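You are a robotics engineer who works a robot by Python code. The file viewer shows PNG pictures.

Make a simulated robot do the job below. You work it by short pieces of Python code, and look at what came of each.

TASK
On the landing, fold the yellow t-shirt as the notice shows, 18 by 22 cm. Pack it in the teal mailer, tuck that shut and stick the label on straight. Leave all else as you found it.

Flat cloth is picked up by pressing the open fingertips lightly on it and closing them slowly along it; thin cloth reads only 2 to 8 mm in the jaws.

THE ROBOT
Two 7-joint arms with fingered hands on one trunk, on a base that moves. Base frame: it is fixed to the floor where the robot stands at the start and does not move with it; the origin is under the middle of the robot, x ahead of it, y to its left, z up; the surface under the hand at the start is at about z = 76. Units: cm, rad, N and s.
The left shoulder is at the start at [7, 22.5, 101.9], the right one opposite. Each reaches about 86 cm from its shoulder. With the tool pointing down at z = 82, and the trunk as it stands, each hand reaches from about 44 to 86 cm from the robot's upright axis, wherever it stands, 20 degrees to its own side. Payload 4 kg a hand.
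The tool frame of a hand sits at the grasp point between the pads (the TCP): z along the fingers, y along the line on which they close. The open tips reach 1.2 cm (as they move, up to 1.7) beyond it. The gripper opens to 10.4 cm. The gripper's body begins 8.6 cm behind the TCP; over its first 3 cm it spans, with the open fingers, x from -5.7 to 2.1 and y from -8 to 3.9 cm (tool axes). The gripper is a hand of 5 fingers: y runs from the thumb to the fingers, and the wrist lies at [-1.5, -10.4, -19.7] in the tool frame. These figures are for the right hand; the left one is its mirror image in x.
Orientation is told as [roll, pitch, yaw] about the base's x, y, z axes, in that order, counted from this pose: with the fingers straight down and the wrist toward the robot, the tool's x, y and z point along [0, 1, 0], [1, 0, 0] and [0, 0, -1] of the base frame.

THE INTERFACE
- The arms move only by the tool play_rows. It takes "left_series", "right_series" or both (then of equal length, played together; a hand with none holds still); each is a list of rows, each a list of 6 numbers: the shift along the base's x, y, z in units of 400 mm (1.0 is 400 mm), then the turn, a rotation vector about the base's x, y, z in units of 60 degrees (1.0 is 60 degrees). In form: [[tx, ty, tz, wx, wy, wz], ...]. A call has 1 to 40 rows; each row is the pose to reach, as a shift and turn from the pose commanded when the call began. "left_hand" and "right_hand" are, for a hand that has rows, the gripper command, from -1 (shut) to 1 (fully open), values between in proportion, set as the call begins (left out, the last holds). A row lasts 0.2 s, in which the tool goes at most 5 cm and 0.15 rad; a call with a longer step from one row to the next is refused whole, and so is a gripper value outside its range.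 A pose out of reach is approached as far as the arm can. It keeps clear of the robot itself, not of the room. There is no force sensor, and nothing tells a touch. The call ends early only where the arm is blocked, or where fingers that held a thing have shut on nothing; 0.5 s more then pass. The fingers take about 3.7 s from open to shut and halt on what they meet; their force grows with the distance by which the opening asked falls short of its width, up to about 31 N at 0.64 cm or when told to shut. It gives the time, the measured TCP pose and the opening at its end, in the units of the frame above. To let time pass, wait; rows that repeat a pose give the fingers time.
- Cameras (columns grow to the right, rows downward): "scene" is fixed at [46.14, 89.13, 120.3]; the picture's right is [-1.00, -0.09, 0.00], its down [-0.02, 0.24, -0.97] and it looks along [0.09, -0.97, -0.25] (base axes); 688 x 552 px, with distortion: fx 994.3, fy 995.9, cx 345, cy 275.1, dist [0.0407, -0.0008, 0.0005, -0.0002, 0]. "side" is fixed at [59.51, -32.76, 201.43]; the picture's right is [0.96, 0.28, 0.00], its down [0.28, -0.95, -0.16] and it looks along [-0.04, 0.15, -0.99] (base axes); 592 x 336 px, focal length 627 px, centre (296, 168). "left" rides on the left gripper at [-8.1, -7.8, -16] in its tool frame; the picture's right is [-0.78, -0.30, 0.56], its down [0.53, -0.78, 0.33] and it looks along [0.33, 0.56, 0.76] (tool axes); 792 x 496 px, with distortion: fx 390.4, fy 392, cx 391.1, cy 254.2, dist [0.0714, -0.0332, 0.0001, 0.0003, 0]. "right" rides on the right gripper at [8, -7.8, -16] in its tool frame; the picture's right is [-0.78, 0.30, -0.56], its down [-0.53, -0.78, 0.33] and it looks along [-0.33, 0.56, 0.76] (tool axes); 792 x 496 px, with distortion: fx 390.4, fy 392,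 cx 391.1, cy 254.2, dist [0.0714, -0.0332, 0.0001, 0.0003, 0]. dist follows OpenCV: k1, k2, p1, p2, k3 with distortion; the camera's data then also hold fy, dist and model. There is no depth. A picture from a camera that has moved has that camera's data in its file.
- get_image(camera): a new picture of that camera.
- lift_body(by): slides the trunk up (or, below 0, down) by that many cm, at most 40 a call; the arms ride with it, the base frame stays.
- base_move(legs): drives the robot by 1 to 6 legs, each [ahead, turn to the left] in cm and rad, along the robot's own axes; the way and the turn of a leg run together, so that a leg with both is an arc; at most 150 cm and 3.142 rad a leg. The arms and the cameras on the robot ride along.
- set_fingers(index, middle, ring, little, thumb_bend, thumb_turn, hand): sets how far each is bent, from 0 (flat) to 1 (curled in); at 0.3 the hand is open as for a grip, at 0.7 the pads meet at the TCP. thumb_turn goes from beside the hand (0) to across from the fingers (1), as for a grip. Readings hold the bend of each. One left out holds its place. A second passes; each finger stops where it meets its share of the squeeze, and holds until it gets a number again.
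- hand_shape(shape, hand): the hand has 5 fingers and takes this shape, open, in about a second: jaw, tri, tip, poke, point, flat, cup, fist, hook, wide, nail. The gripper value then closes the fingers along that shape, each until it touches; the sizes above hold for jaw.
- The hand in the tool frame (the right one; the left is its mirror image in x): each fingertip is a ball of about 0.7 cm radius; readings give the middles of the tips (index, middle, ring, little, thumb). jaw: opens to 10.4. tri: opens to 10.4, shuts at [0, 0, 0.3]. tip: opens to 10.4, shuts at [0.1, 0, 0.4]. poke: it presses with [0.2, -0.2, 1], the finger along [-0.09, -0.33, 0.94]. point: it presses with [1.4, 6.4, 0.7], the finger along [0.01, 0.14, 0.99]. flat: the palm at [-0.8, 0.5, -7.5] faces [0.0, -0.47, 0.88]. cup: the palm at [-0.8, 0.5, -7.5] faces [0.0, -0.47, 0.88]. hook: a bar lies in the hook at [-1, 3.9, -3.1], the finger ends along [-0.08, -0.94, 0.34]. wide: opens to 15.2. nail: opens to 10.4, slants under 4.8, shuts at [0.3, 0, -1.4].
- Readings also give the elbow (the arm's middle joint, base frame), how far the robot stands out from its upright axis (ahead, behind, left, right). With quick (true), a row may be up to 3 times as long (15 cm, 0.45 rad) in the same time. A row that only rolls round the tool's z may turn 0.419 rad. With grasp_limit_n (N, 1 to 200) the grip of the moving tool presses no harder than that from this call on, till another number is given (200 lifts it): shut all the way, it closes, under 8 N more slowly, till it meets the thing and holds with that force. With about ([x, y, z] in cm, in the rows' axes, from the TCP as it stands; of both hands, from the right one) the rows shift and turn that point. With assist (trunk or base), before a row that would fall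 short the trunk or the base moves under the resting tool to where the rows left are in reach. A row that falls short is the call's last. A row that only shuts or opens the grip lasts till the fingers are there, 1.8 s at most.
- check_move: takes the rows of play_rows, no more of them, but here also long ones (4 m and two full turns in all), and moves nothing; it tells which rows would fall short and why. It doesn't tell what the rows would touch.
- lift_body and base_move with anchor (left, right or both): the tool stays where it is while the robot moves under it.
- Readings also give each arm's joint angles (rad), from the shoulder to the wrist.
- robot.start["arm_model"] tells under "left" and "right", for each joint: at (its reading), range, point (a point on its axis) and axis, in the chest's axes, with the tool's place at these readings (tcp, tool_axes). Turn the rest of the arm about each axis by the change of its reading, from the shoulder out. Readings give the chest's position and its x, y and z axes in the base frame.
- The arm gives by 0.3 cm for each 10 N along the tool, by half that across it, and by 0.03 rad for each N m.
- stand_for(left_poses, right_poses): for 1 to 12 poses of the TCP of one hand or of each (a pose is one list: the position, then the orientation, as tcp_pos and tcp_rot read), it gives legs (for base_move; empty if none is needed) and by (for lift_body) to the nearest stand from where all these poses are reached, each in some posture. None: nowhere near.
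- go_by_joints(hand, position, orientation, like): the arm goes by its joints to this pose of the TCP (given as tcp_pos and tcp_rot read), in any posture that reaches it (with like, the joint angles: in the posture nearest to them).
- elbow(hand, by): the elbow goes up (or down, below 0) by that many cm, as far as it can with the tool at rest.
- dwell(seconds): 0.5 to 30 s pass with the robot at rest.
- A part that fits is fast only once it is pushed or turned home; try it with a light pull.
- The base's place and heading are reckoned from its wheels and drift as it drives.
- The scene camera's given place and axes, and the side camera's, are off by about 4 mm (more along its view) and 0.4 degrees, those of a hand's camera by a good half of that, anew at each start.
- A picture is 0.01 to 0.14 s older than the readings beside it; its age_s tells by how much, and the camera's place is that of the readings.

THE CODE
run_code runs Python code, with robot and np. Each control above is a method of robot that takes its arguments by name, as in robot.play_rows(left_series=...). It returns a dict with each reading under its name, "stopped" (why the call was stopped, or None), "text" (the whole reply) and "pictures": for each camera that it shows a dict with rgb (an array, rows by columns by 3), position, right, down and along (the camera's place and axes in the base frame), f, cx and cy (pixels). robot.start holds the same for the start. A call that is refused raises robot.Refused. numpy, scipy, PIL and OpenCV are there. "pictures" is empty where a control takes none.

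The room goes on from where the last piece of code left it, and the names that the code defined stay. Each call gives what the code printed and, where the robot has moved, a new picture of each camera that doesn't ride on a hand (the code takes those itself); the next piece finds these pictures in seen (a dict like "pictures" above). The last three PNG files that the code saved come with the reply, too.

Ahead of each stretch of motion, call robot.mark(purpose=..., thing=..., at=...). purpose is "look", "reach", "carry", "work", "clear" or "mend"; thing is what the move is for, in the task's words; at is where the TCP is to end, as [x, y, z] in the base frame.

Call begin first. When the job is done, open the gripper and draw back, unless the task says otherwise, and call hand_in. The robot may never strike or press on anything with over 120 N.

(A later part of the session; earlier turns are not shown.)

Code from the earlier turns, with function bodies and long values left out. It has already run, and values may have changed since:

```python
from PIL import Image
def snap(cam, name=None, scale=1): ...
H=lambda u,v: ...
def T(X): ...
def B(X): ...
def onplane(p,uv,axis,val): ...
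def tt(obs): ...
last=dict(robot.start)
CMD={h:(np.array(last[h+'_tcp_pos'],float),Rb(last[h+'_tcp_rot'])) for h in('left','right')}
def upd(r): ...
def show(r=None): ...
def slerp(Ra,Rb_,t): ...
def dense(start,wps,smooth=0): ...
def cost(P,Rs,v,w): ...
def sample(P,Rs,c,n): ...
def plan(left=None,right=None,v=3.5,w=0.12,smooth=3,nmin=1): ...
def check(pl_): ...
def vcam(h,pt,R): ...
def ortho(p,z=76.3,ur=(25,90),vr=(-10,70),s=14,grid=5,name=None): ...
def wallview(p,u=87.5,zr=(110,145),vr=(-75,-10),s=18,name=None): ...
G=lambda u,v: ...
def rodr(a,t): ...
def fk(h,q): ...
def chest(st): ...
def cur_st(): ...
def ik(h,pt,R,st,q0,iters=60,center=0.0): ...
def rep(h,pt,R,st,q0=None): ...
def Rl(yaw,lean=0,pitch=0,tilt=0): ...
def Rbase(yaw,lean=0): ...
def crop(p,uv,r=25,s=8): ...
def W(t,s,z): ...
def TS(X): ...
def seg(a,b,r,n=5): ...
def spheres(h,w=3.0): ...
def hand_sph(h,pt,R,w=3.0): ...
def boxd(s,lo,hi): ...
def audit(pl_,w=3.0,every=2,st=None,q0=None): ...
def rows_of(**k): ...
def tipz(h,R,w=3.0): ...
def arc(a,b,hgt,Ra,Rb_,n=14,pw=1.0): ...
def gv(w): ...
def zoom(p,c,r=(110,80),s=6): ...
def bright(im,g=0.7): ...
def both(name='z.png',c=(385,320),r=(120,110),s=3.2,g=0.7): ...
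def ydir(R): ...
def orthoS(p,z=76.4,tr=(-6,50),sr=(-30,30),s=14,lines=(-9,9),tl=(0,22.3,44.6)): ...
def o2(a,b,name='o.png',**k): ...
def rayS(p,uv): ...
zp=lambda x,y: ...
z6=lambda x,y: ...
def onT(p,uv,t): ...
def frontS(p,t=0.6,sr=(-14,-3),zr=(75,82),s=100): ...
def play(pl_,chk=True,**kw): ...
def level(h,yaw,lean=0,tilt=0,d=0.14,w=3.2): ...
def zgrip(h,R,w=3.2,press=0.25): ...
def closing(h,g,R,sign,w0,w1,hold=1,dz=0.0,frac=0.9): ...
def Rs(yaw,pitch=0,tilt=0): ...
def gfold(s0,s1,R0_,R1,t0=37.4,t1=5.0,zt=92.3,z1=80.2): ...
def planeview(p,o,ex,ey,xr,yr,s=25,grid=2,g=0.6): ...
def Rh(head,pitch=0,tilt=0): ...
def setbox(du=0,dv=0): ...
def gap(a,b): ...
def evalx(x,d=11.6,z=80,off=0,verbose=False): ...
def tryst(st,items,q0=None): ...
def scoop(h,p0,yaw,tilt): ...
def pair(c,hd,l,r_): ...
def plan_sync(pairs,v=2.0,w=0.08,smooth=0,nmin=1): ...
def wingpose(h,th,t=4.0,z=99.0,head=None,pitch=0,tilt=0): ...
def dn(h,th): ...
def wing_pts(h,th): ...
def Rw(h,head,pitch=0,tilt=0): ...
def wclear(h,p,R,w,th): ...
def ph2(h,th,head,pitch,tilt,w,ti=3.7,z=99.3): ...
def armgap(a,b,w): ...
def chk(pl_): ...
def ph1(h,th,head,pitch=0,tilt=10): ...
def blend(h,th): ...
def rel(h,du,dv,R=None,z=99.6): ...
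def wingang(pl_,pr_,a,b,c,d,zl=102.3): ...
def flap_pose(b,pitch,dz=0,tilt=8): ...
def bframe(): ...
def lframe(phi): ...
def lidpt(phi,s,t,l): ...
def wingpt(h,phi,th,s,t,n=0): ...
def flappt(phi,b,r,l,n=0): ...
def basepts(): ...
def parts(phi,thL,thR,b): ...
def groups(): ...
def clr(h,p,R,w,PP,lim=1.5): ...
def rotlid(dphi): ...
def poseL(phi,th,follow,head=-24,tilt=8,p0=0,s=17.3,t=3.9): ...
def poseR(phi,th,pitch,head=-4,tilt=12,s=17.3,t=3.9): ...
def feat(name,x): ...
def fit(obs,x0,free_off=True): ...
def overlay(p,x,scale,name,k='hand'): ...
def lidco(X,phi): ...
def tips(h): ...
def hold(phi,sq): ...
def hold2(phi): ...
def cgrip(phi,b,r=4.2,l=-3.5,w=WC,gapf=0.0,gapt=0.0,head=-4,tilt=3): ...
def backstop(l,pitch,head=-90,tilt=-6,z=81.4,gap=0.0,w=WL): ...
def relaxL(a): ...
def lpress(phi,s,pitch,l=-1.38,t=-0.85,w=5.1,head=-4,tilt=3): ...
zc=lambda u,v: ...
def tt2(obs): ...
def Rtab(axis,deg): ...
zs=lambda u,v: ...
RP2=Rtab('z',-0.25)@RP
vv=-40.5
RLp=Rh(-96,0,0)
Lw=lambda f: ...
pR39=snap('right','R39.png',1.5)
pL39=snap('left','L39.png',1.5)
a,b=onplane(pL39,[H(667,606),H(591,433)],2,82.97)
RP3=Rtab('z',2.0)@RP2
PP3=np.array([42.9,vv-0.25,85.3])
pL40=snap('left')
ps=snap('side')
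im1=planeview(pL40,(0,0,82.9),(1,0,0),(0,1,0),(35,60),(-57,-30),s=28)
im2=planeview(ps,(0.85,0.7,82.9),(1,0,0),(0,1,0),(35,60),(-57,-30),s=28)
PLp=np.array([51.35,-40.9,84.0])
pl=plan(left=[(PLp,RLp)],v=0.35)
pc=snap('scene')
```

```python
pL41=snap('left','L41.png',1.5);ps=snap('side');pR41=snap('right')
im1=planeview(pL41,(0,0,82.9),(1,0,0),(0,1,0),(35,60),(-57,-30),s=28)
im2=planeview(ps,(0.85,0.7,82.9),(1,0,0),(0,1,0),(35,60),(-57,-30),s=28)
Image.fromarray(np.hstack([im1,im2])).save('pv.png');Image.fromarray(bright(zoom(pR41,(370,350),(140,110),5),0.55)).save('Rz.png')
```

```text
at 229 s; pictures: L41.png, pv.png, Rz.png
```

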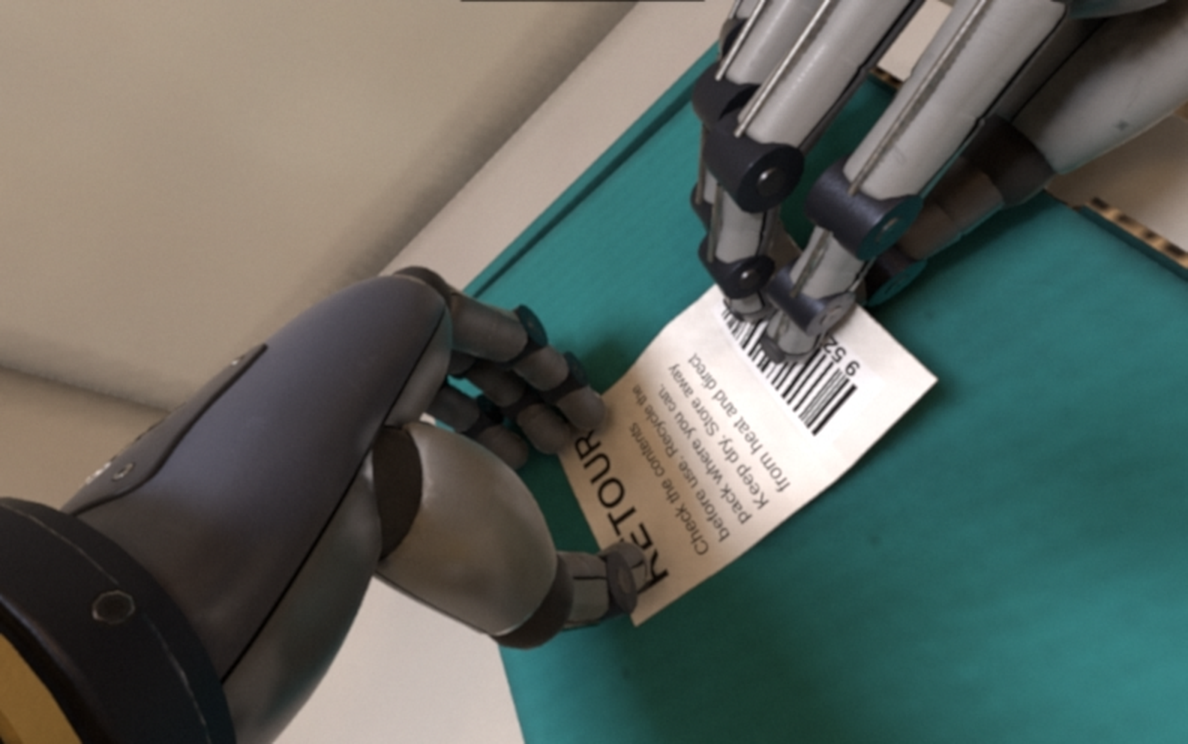

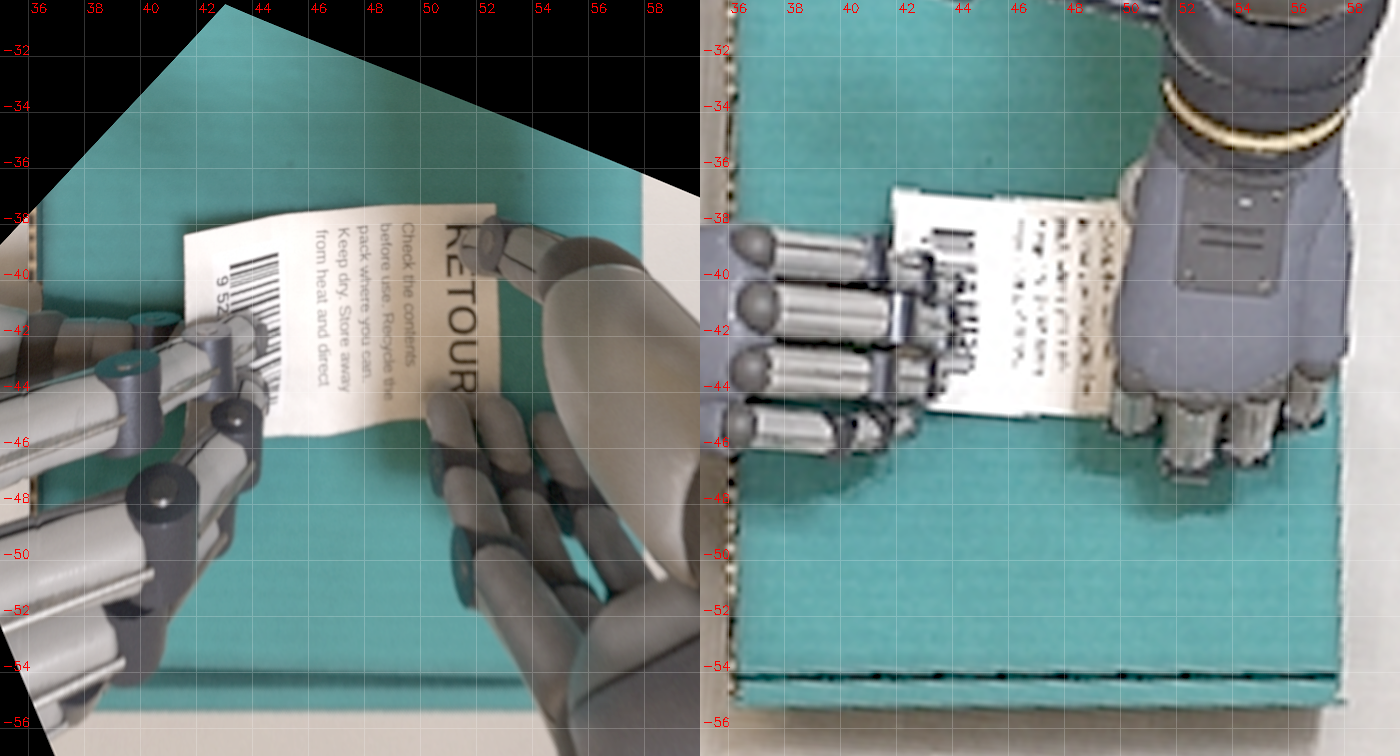

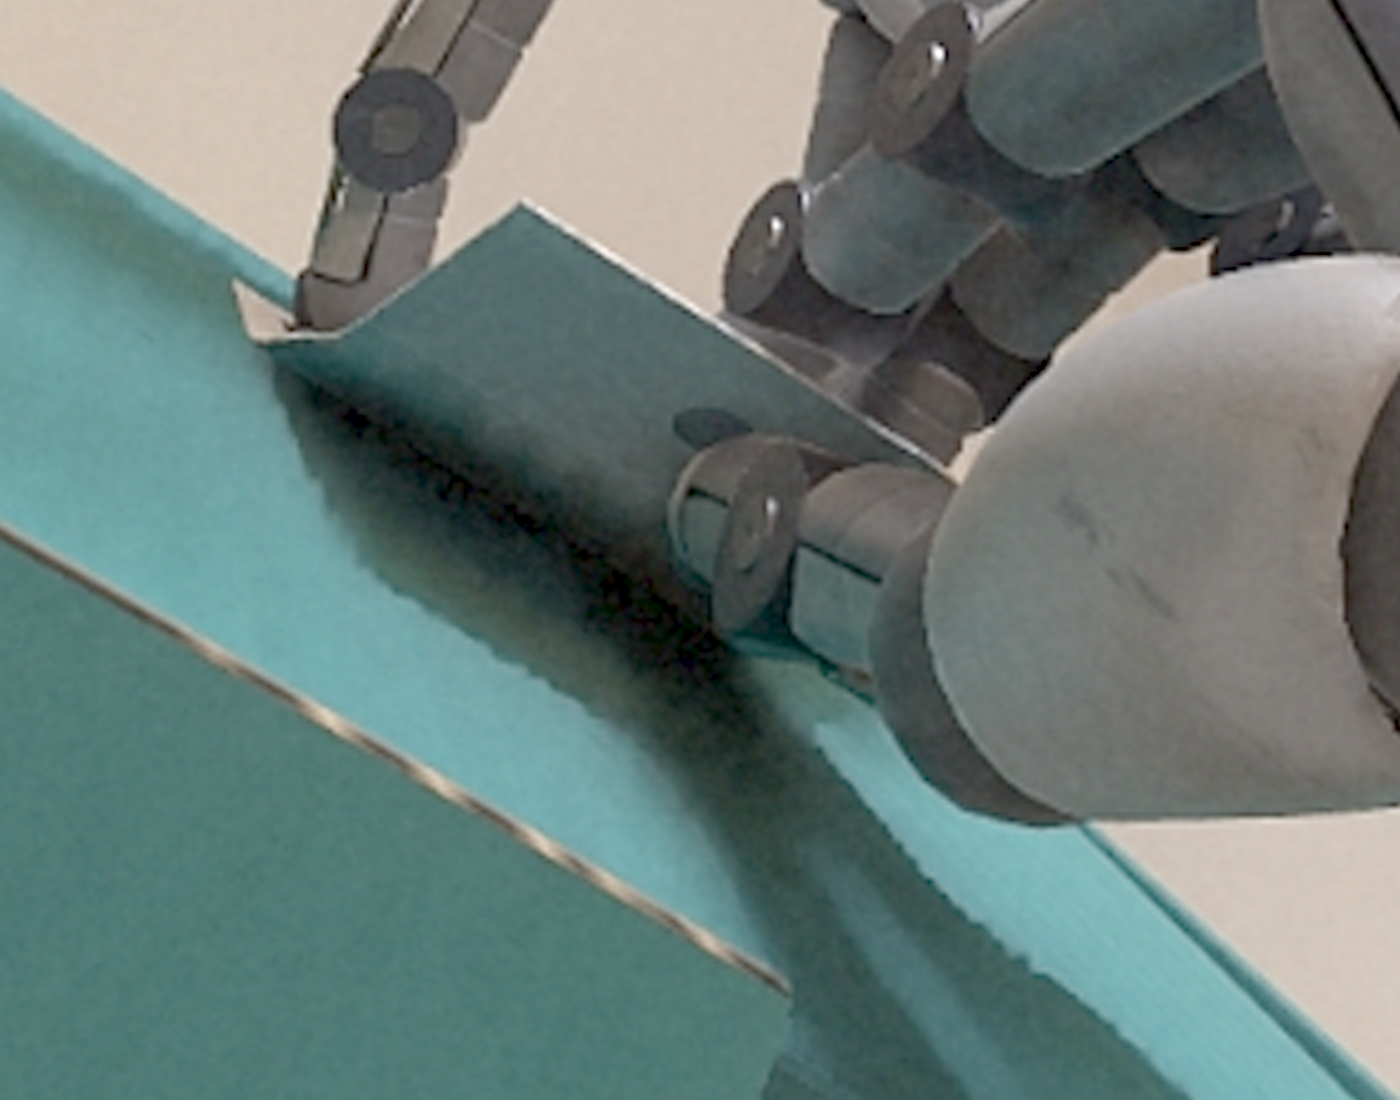

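```python
st=cur_st()
for hd in(-96,-102,-110):
  for pt in(0,3):
    q=last['left_joint angles'];out=[]
    for u in(49,45,41.3):
        q,e,m,pts=ik('left',np.array([u,-40.9,83.9]),Rh(hd,pt,0),st,q,center=0.3);out.append('e%.1f m%.2f'%(e,m))
    print(hd,pt,' | '.join(out),q.round(2),pts[3].round(0))
for pt in(62,50,40):
    q,e,m,pts=ik('right',np.array([34.6,-40.9,81]),Rh(0,pt,0),st,last['right_joint angles'],center=0.3);print(pt,round(e,2),round(m,2),q.round(2),pts[3].round(0),pts[5].round(0))
chk(plan(left=[(np.array([41.3,-40.9,83.8]),Rh(-99,0,0))],v=1.0))
```

```text
-96 0 e0.0 m0.28 | e0.0 m0.07 | e0.0 m0.03 [ 1.   -0.11 -1.17  1.08 -2.18  1.02  2.97] [ 41.   0. 102.]
-96 3 e0.0 m0.28 | e0.0 m0.06 | e0.0 m0.05 [ 0.95 -0.1  -1.12  1.12 -2.22  1.    2.95] [ 41.   1. 101.]
-102 0 e0.0 m0.27 | e0.0 m0.27 | e0.0 m0.12 [ 1.16 -0.08 -1.41  1.02 -1.87  0.88  2.88] [ 43.  -0. 106.]
-102 3 e0.0 m0.31 | e0.0 m0.27 | e0.0 m0.13 [ 1.13 -0.05 -1.4   1.07 -1.87  0.84  2.88] [ 44.   1. 106.]
-110 0 e0.0 m0.20 | e0.0 m0.27 | e0.0 m0.30 [ 1.24 -0.1  -1.55  0.94 -1.57  0.83  2.64] [ 44.  -1. 109.]
-110 3 e0.0 m0.25 | e0.0 m0.31 | e0.0 m0.33 [ 1.24 -0.07 -1.57  0.98 -1.54  0.77  2.62] [ 44.  -0. 109.]
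62 0.0 0.23 [ 0.56  1.06 -1.6   1.67 -1.8  -1.04  2.77] [ -7. -50. 104.] [ 12. -42.  81.]
50 0.0 0.37 [ 0.54  1.15 -1.5   1.83 -1.63 -0.75  2.63] [ -9. -51. 106.] [ 13. -42.  86.]
40 0.0 0.58 [ 0.5   1.2  -1.36  1.93 -1.35 -0.51  2.38] [-10. -51. 107.] [ 14. -42.  89.]
11 rows: ['every row is in reach']
at 229 s; pictures: scene, side
```

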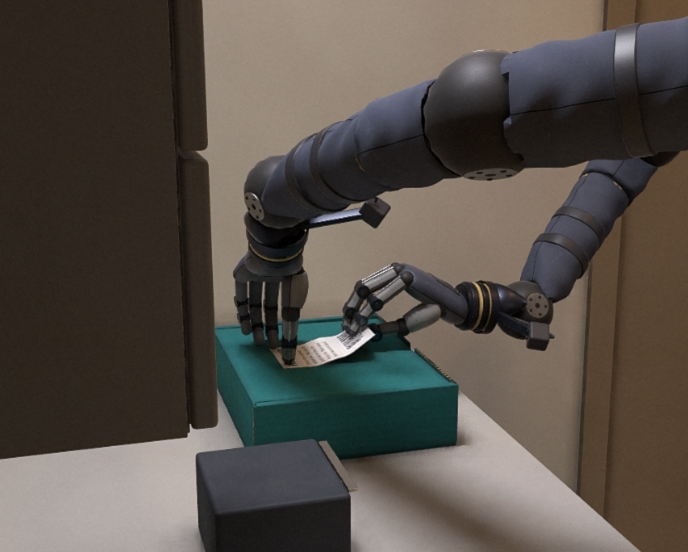

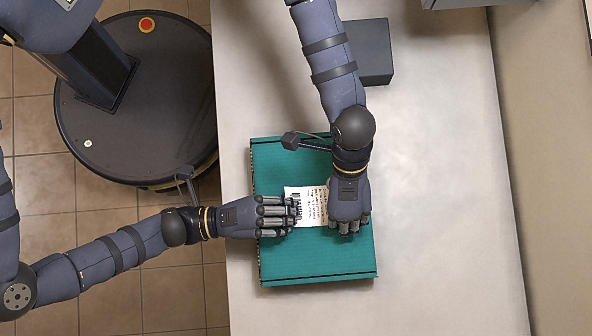

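```python
pl={'right':[(B(PP3+d),RP3) for d in np.array([[0,0,0.15],[0,0,0.35],[-0.1,0,0.55],[-0.5,0,0.62],[-1.2,0,0.62],[-2.1,0,0.65],[-3.0,0,0.7]])]}
robot.mark(purpose='clear',thing='label: let go of its near end',at=B(PP3+[-3,0,0.7]).tolist())
r=play(pl,right_hand=gv(1.5));show();print(tips('right'))
pL42=snap('left','L42.png',1.5);pc=snap('scene');Image.fromarray(bright(zoom(pc,(340,340),(100,60),7),0.7)).save('cz.png')
```

```text
stopped: None clock 230.9 base [1.43, 2.5, -0.126] chest z 119.19
  left T [ 51.26 -40.97  84.22] rpy [  0.1  -0.1 -95.8] err [-0.09 -0.07  0.22] w 4.22 elbow [ 44.13  -2.8  113.4 ] q [ 1.41 -0.15 -1.92  0.66 -1.06  0.67  2.56]
  right T [ 39.87 -40.81  86.05] rpy [ -6.4 -61.6   6.6] err [-0.03 -0.06  0.05] w 1.64 elbow [ -3.6  -52.07 106.9 ] q [ 0.84  1.05 -1.76  1.76 -1.63 -0.95  2.65]
[[ 40.91 -40.12  87.21]
 [ 40.88 -41.87  87.3 ]
 [ 40.63 -43.37  87.52]
 [ 39.73 -44.91  88.3 ]
 [ 39.48 -40.89  84.6 ]]
at 231 s; pictures: scene, side, L42.png, cz.png
```

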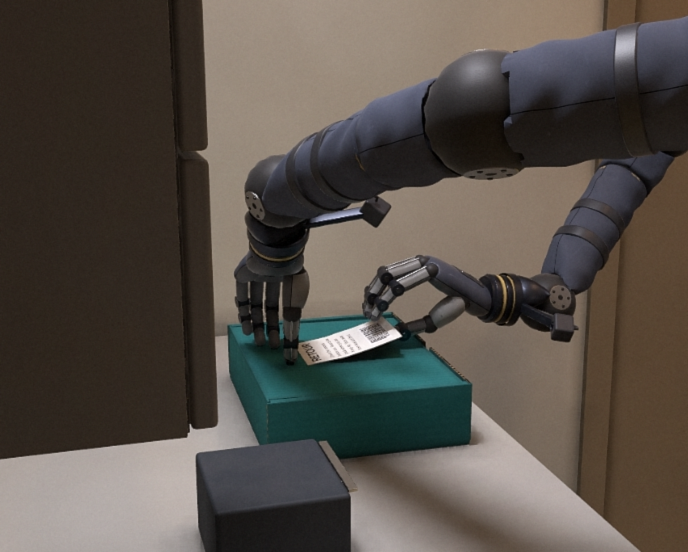

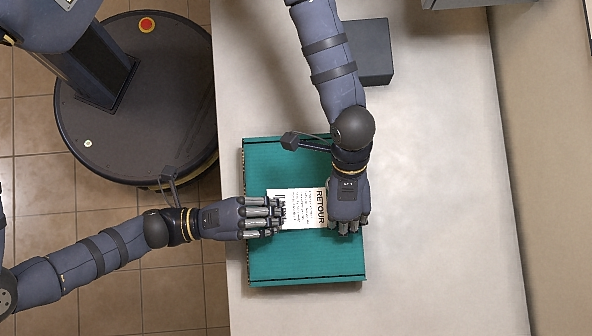

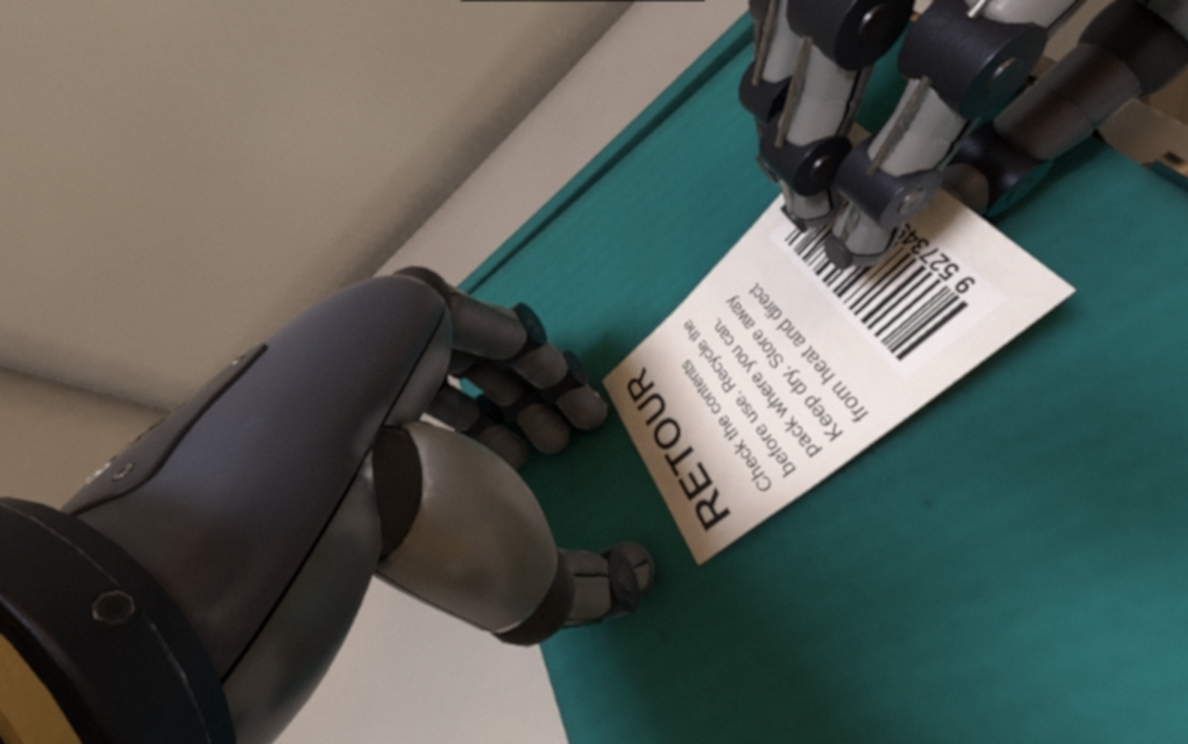

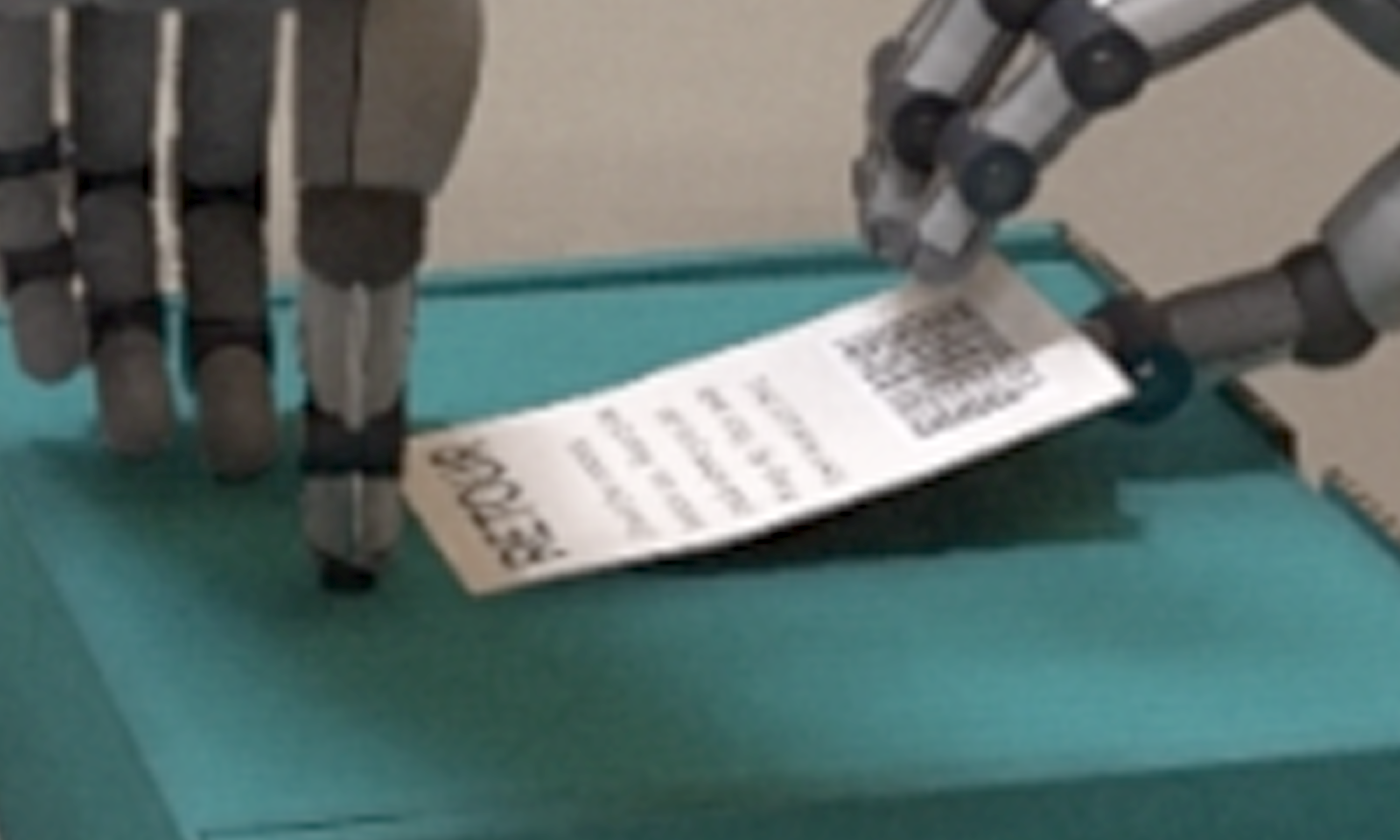

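```python
pR42=snap('right');ps=snap('side')
Image.fromarray(bright(zoom(pR42,(370,360),(150,120),4.6),0.55)).save('Rz.png')
im1=planeview(pL42,(0,0,82.9),(1,0,0),(0,1,0),(32,60),(-58,-25),s=25)
im2=planeview(ps,(0.85,0.7,82.9),(1,0,0),(0,1,0),(32,60),(-58,-25),s=25)
Image.fromarray(np.hstack([im1,im2])).save('pv.png');Image.fromarray(pR42['rgb']).resize((1188,744),Image.LANCZOS).save('R42.png');print(r['text'])
```

```text
clock: 230.9
left_tcp_pos: [62.54, -19.88, 84.22]
left_tcp_rot: [0.002, -0.002, -1.306]
left_gripper_width: 4.22
left_shape: jaw
left_bend: [0.55, 0.54, 0.54, 0.54, 0.55, 1.0]
left_fingertips: [[-0.54, 2.8, 0.37], [1.13, 2.83, 0.4], [2.79, 2.87, 0.01], [4.12, 3.16, -1.17], [-0.04, -2.95, 0.3]]
left_joint angles: [1.41, -0.148, -1.915, 0.66, -1.056, 0.668, 2.555]
left_elbow: [42.2, 13.2, 113.4]
right_tcp_pos: [51.85, -23.81, 86.05]
right_tcp_rot: [-0.112, -1.075, 0.482]
right_gripper_width: 1.64
right_shape: jaw
right_bend: [0.64, 0.64, 0.65, 0.64, 0.63, 1.0]
right_fingertips: [[0.61, 1.55, 0.36], [-1.14, 1.52, 0.31], [-2.65, 1.51, 0.0], [-4.21, 1.69, -1.15], [0.0, -1.47, 0.34]]
right_joint angles: [0.843, 1.054, -1.765, 1.761, -1.632, -0.946, 2.651]
right_elbow: [15.3, -49.9, 106.9]
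right joints allow a turn about the tool's z of: [3.84, -1.92]
trunk travel left (down, up): [-68.7, 25.3]
robot x, y, heading: [1.43, 2.5, -0.126]
stands out: [70.0, 27.0, 31.0, 57.0]
chest position: [1.59, 2.46, 119.19]
chest axes: [[0.992, -0.1263, 0.0004], [0.1263, 0.992, 0.0001], [-0.0004, 0.0, 1.0]]
at 231 s; pictures: Rz.png, pv.png, R42.png
```

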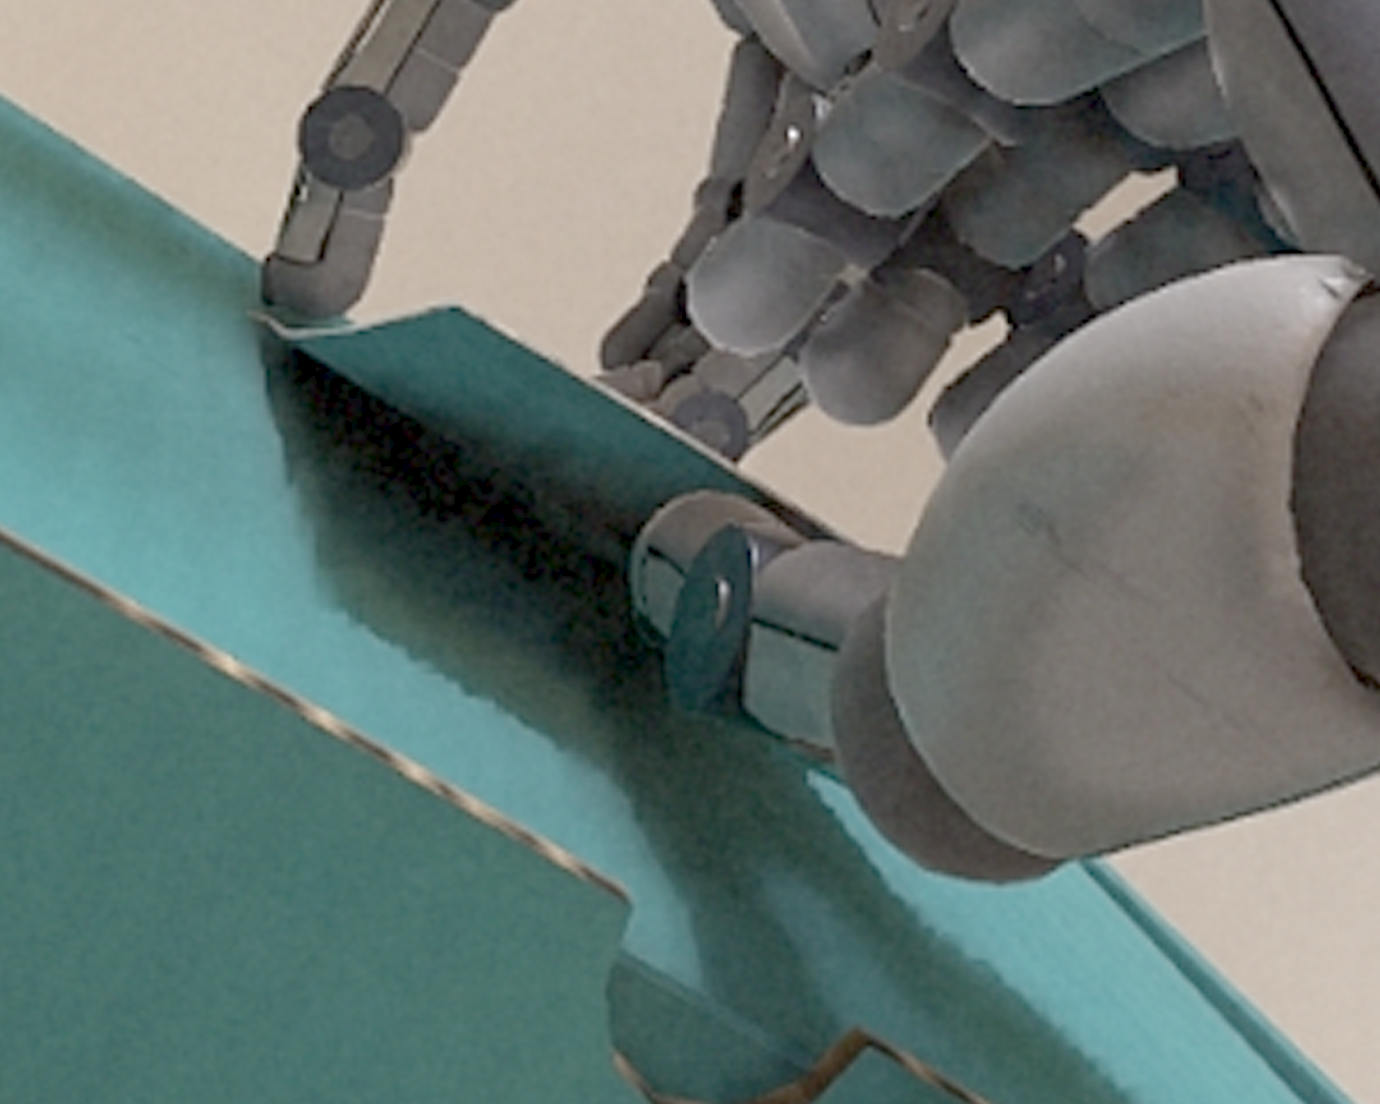

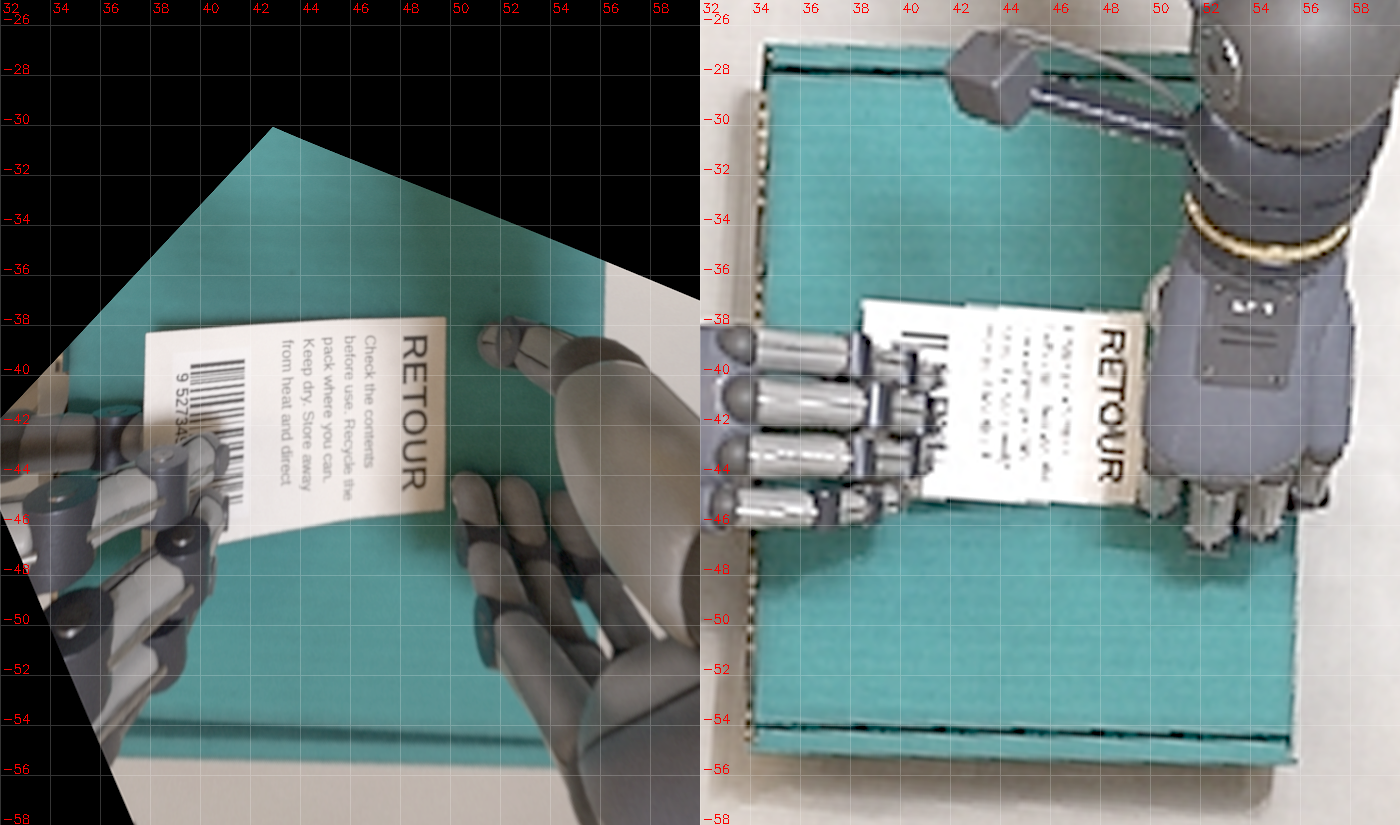

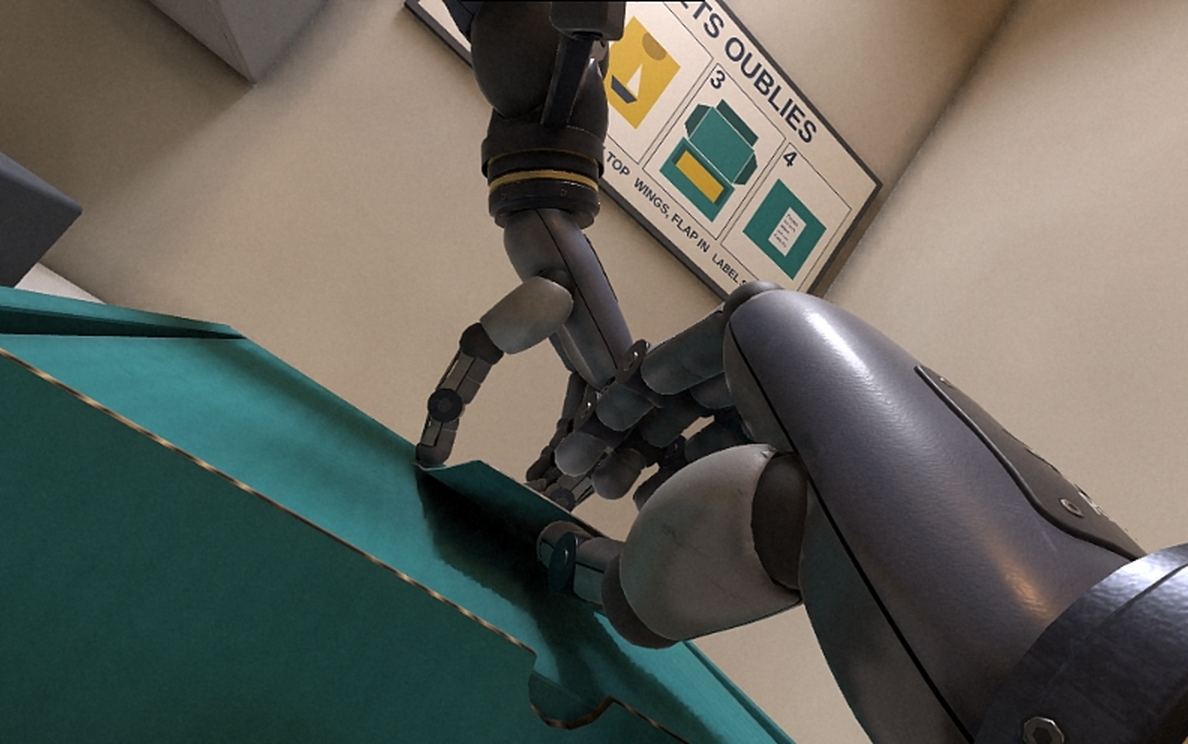

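```python
pRc=T(CMD['right'][0]);pLc=T(CMD['left'][0])
RP4=Rtab('z',-0.8)@RP3
pairs=[((pLc+[0,0,0.9],RLp),(pRc,RP3)),((pLc+[-0.8,-0.1,1.5],RLp),(pRc+[0.5,0,0],slerp(RP3,RP4,0.5))),((np.array([49.6,-41.15,85.5]),RLp),(pRc+[1.2,0,0],RP4))]
pl=plan_sync(pairs,v=0.55,w=0.03,smooth=0.5);audit(pl,3,1)
robot.mark(purpose='mend',thing='label: slacken it and bring it back to the middle',at=B(pairs[-1][1][0]).tolist())
r=play(pl);show();print(tips('right'))
def lookL(n):
    global pLx,pRx,ps,pc
    pLx=snap('left');pRx=snap('right');ps=snap('side');pc=snap('scene')
    im1=planeview(pLx,(0,0,82.9),(1,0,0),(0,1,0),(32,60),(-58,-25),s=25)
    im2=planeview(ps,(0.85,0.7,82.9),(1,0,0),(0,1,0),(32,60),(-58,-25),s=25)
    Image.fromarray(np.hstack([im1,im2])).save('pv%d.png'%n)
    Image.fromarray(bright(zoom(pRx,(370,360),(150,110),4.6),0.55)).save('Rz%d.png'%n)
    Image.fromarray(bright(zoom(pc,(340,340),(100,60),7),0.7)).save('cz%d.png'%n)
lookL(43)
```

```text
left {'err': 0.0, 'margin': 0.26, 'low': 83.36, 'letter': 16.0, 'disp': 20.03, 'wall': 25.94, 'box': 0.46, 'shelf': 7.31}
  right {'err': 0.0, 'margin': 0.34, 'low': 81.92, 'letter': 40.27, 'disp': 25.86, 'wall': 16.23, 'box': 0.26, 'shelf': 7.11}
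  between arms 5.1, rows 6
stopped: None clock 232.6 base [1.44, 2.5, -0.124] chest z 119.11
  left T [ 49.61 -41.25  85.48] rpy [  0.1   0.  -96.1] err [ 0.01 -0.1  -0.02] w 4.37 elbow [ 44.74  -1.75 112.7 ] q [ 1.39 -0.11 -1.75  0.77 -1.33  0.72  2.71]
  right T [ 41.11 -40.8   86.07] rpy [ -6.3 -61.6   6.1] err [ 0.01 -0.05  0.07] w 1.71 elbow [ -2.8  -51.95 106.5 ] q [ 0.85  1.03 -1.75  1.75 -1.6  -0.93  2.63]
[[ 42.15 -40.12  87.23]
 [ 42.11 -41.87  87.32]
 [ 41.85 -43.37  87.54]
 [ 40.94 -44.9   88.32]
 [ 40.6  -40.91  84.53]]
at 233 s; pictures: scene, side, pv43.png, Rz43.png, cz43.png
```

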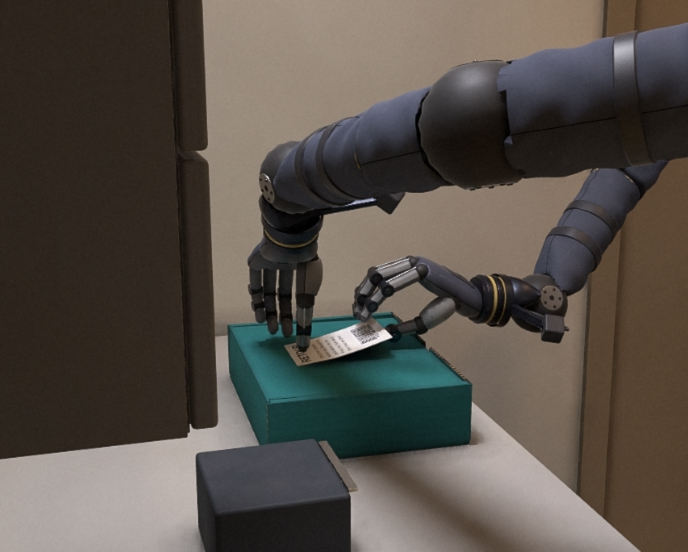

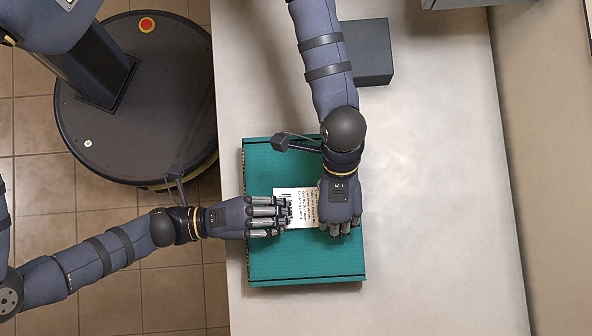

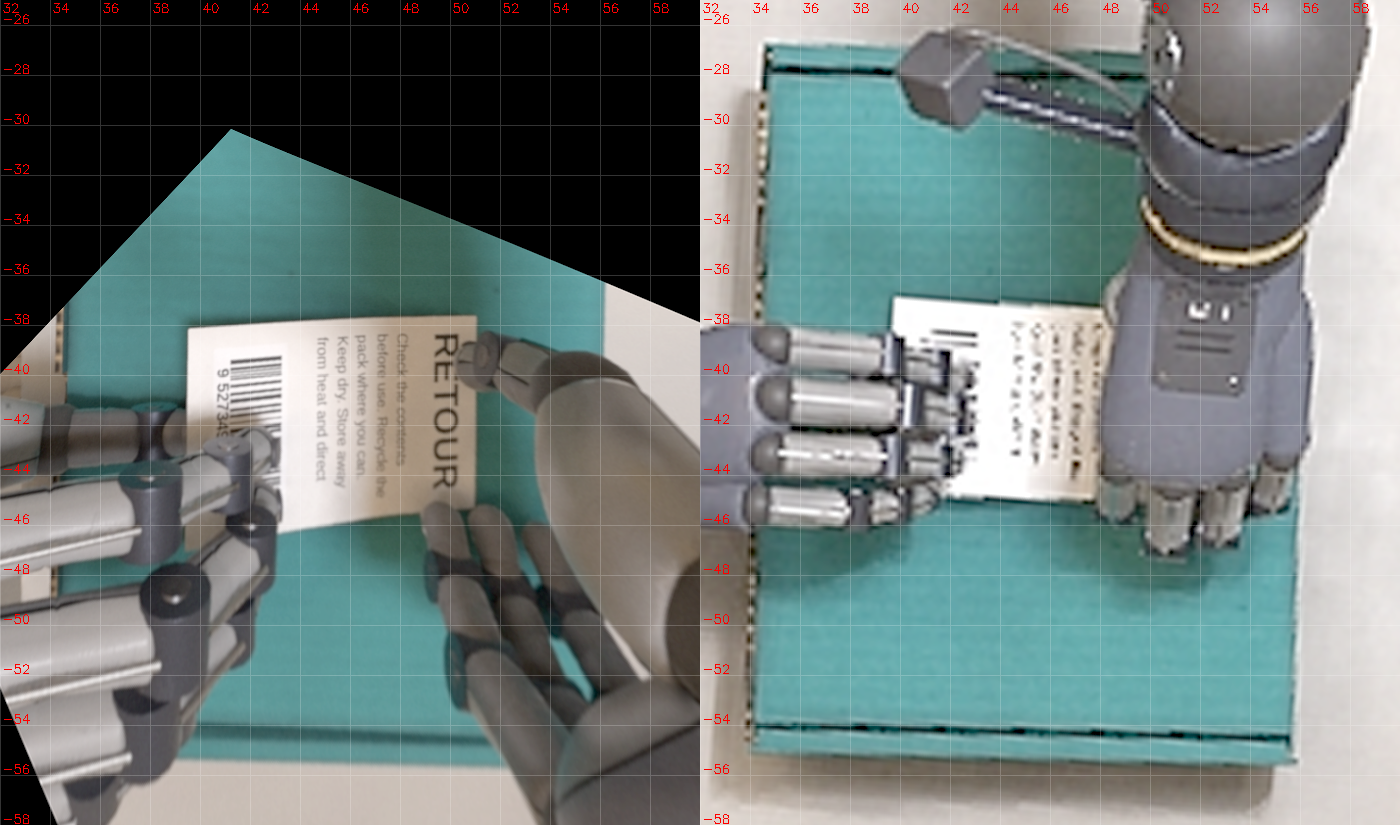

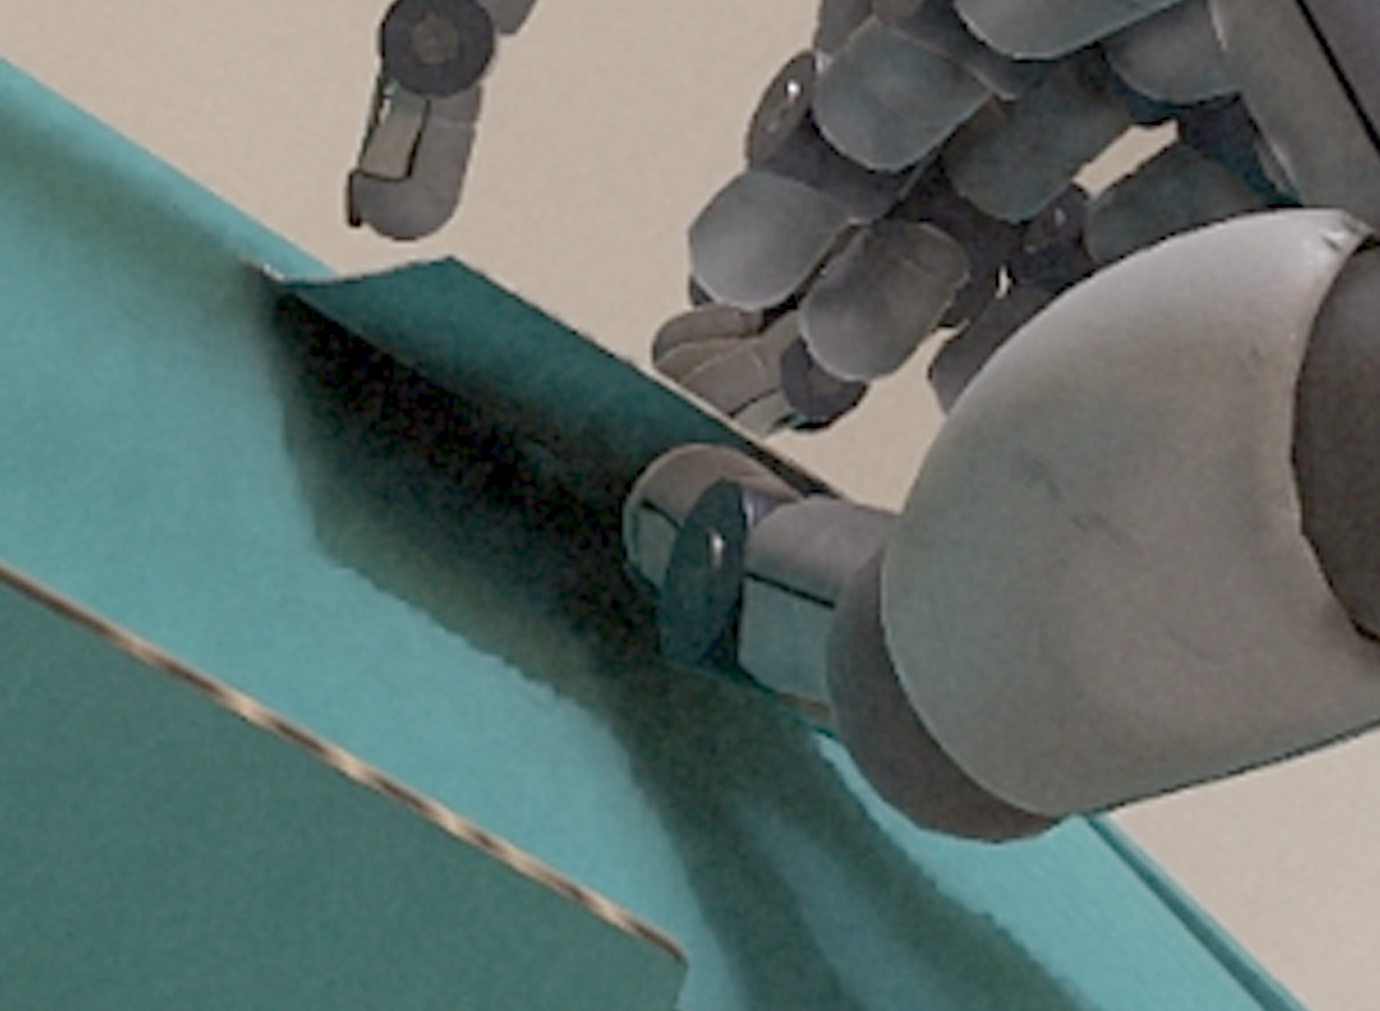

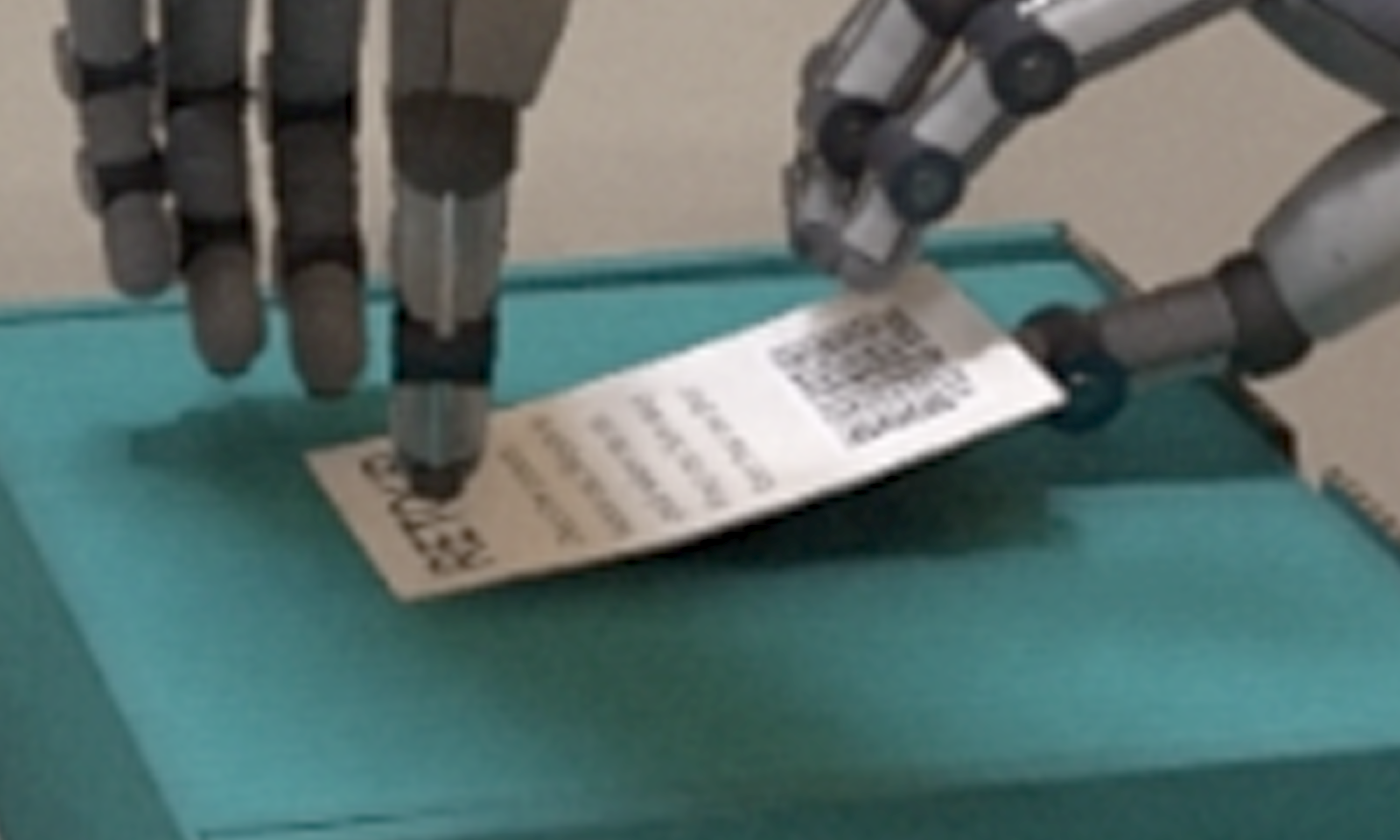

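```python
PLp=np.array([49.5,-41.3,83.75])
pl={'left':[(B(np.array([49.55,-41.25,z])),RLp) for z in(84.9,84.45,84.15,83.9)]+[(B(PLp),RLp)]}
robot.mark(purpose='work',thing='label: press its far end down',at=B(PLp).tolist())
r=play(pl);show();print(tips('left'));lookL(44)
```

```text
stopped: None clock 234.1 base [1.44, 2.5, -0.124] chest z 119.21
  left T [ 49.54 -41.37  84.21] rpy [  0.2   0.1 -96.1] err [ 0.04 -0.07  0.46] w 4.19 elbow [ 44.06  -2.13 111.2 ] q [ 1.33 -0.13 -1.68  0.72 -1.4   0.74  2.69]
  right T [ 41.14 -40.76  86.02] rpy [ -6.3 -61.6   6.1] err [ 0.04 -0.01  0.02] w 1.52 elbow [ -2.67 -51.89 106.5 ] q [ 0.85  1.02 -1.75  1.74 -1.61 -0.93  2.64]
[[ 48.71 -44.1   83.83]
 [ 50.31 -44.19  83.77]
 [ 52.01 -44.52  84.21]
 [ 53.3  -44.96  85.39]
 [ 49.87 -38.51  83.94]]
at 234 s; pictures: scene, side, pv44.png, Rz44.png, cz44.png
```

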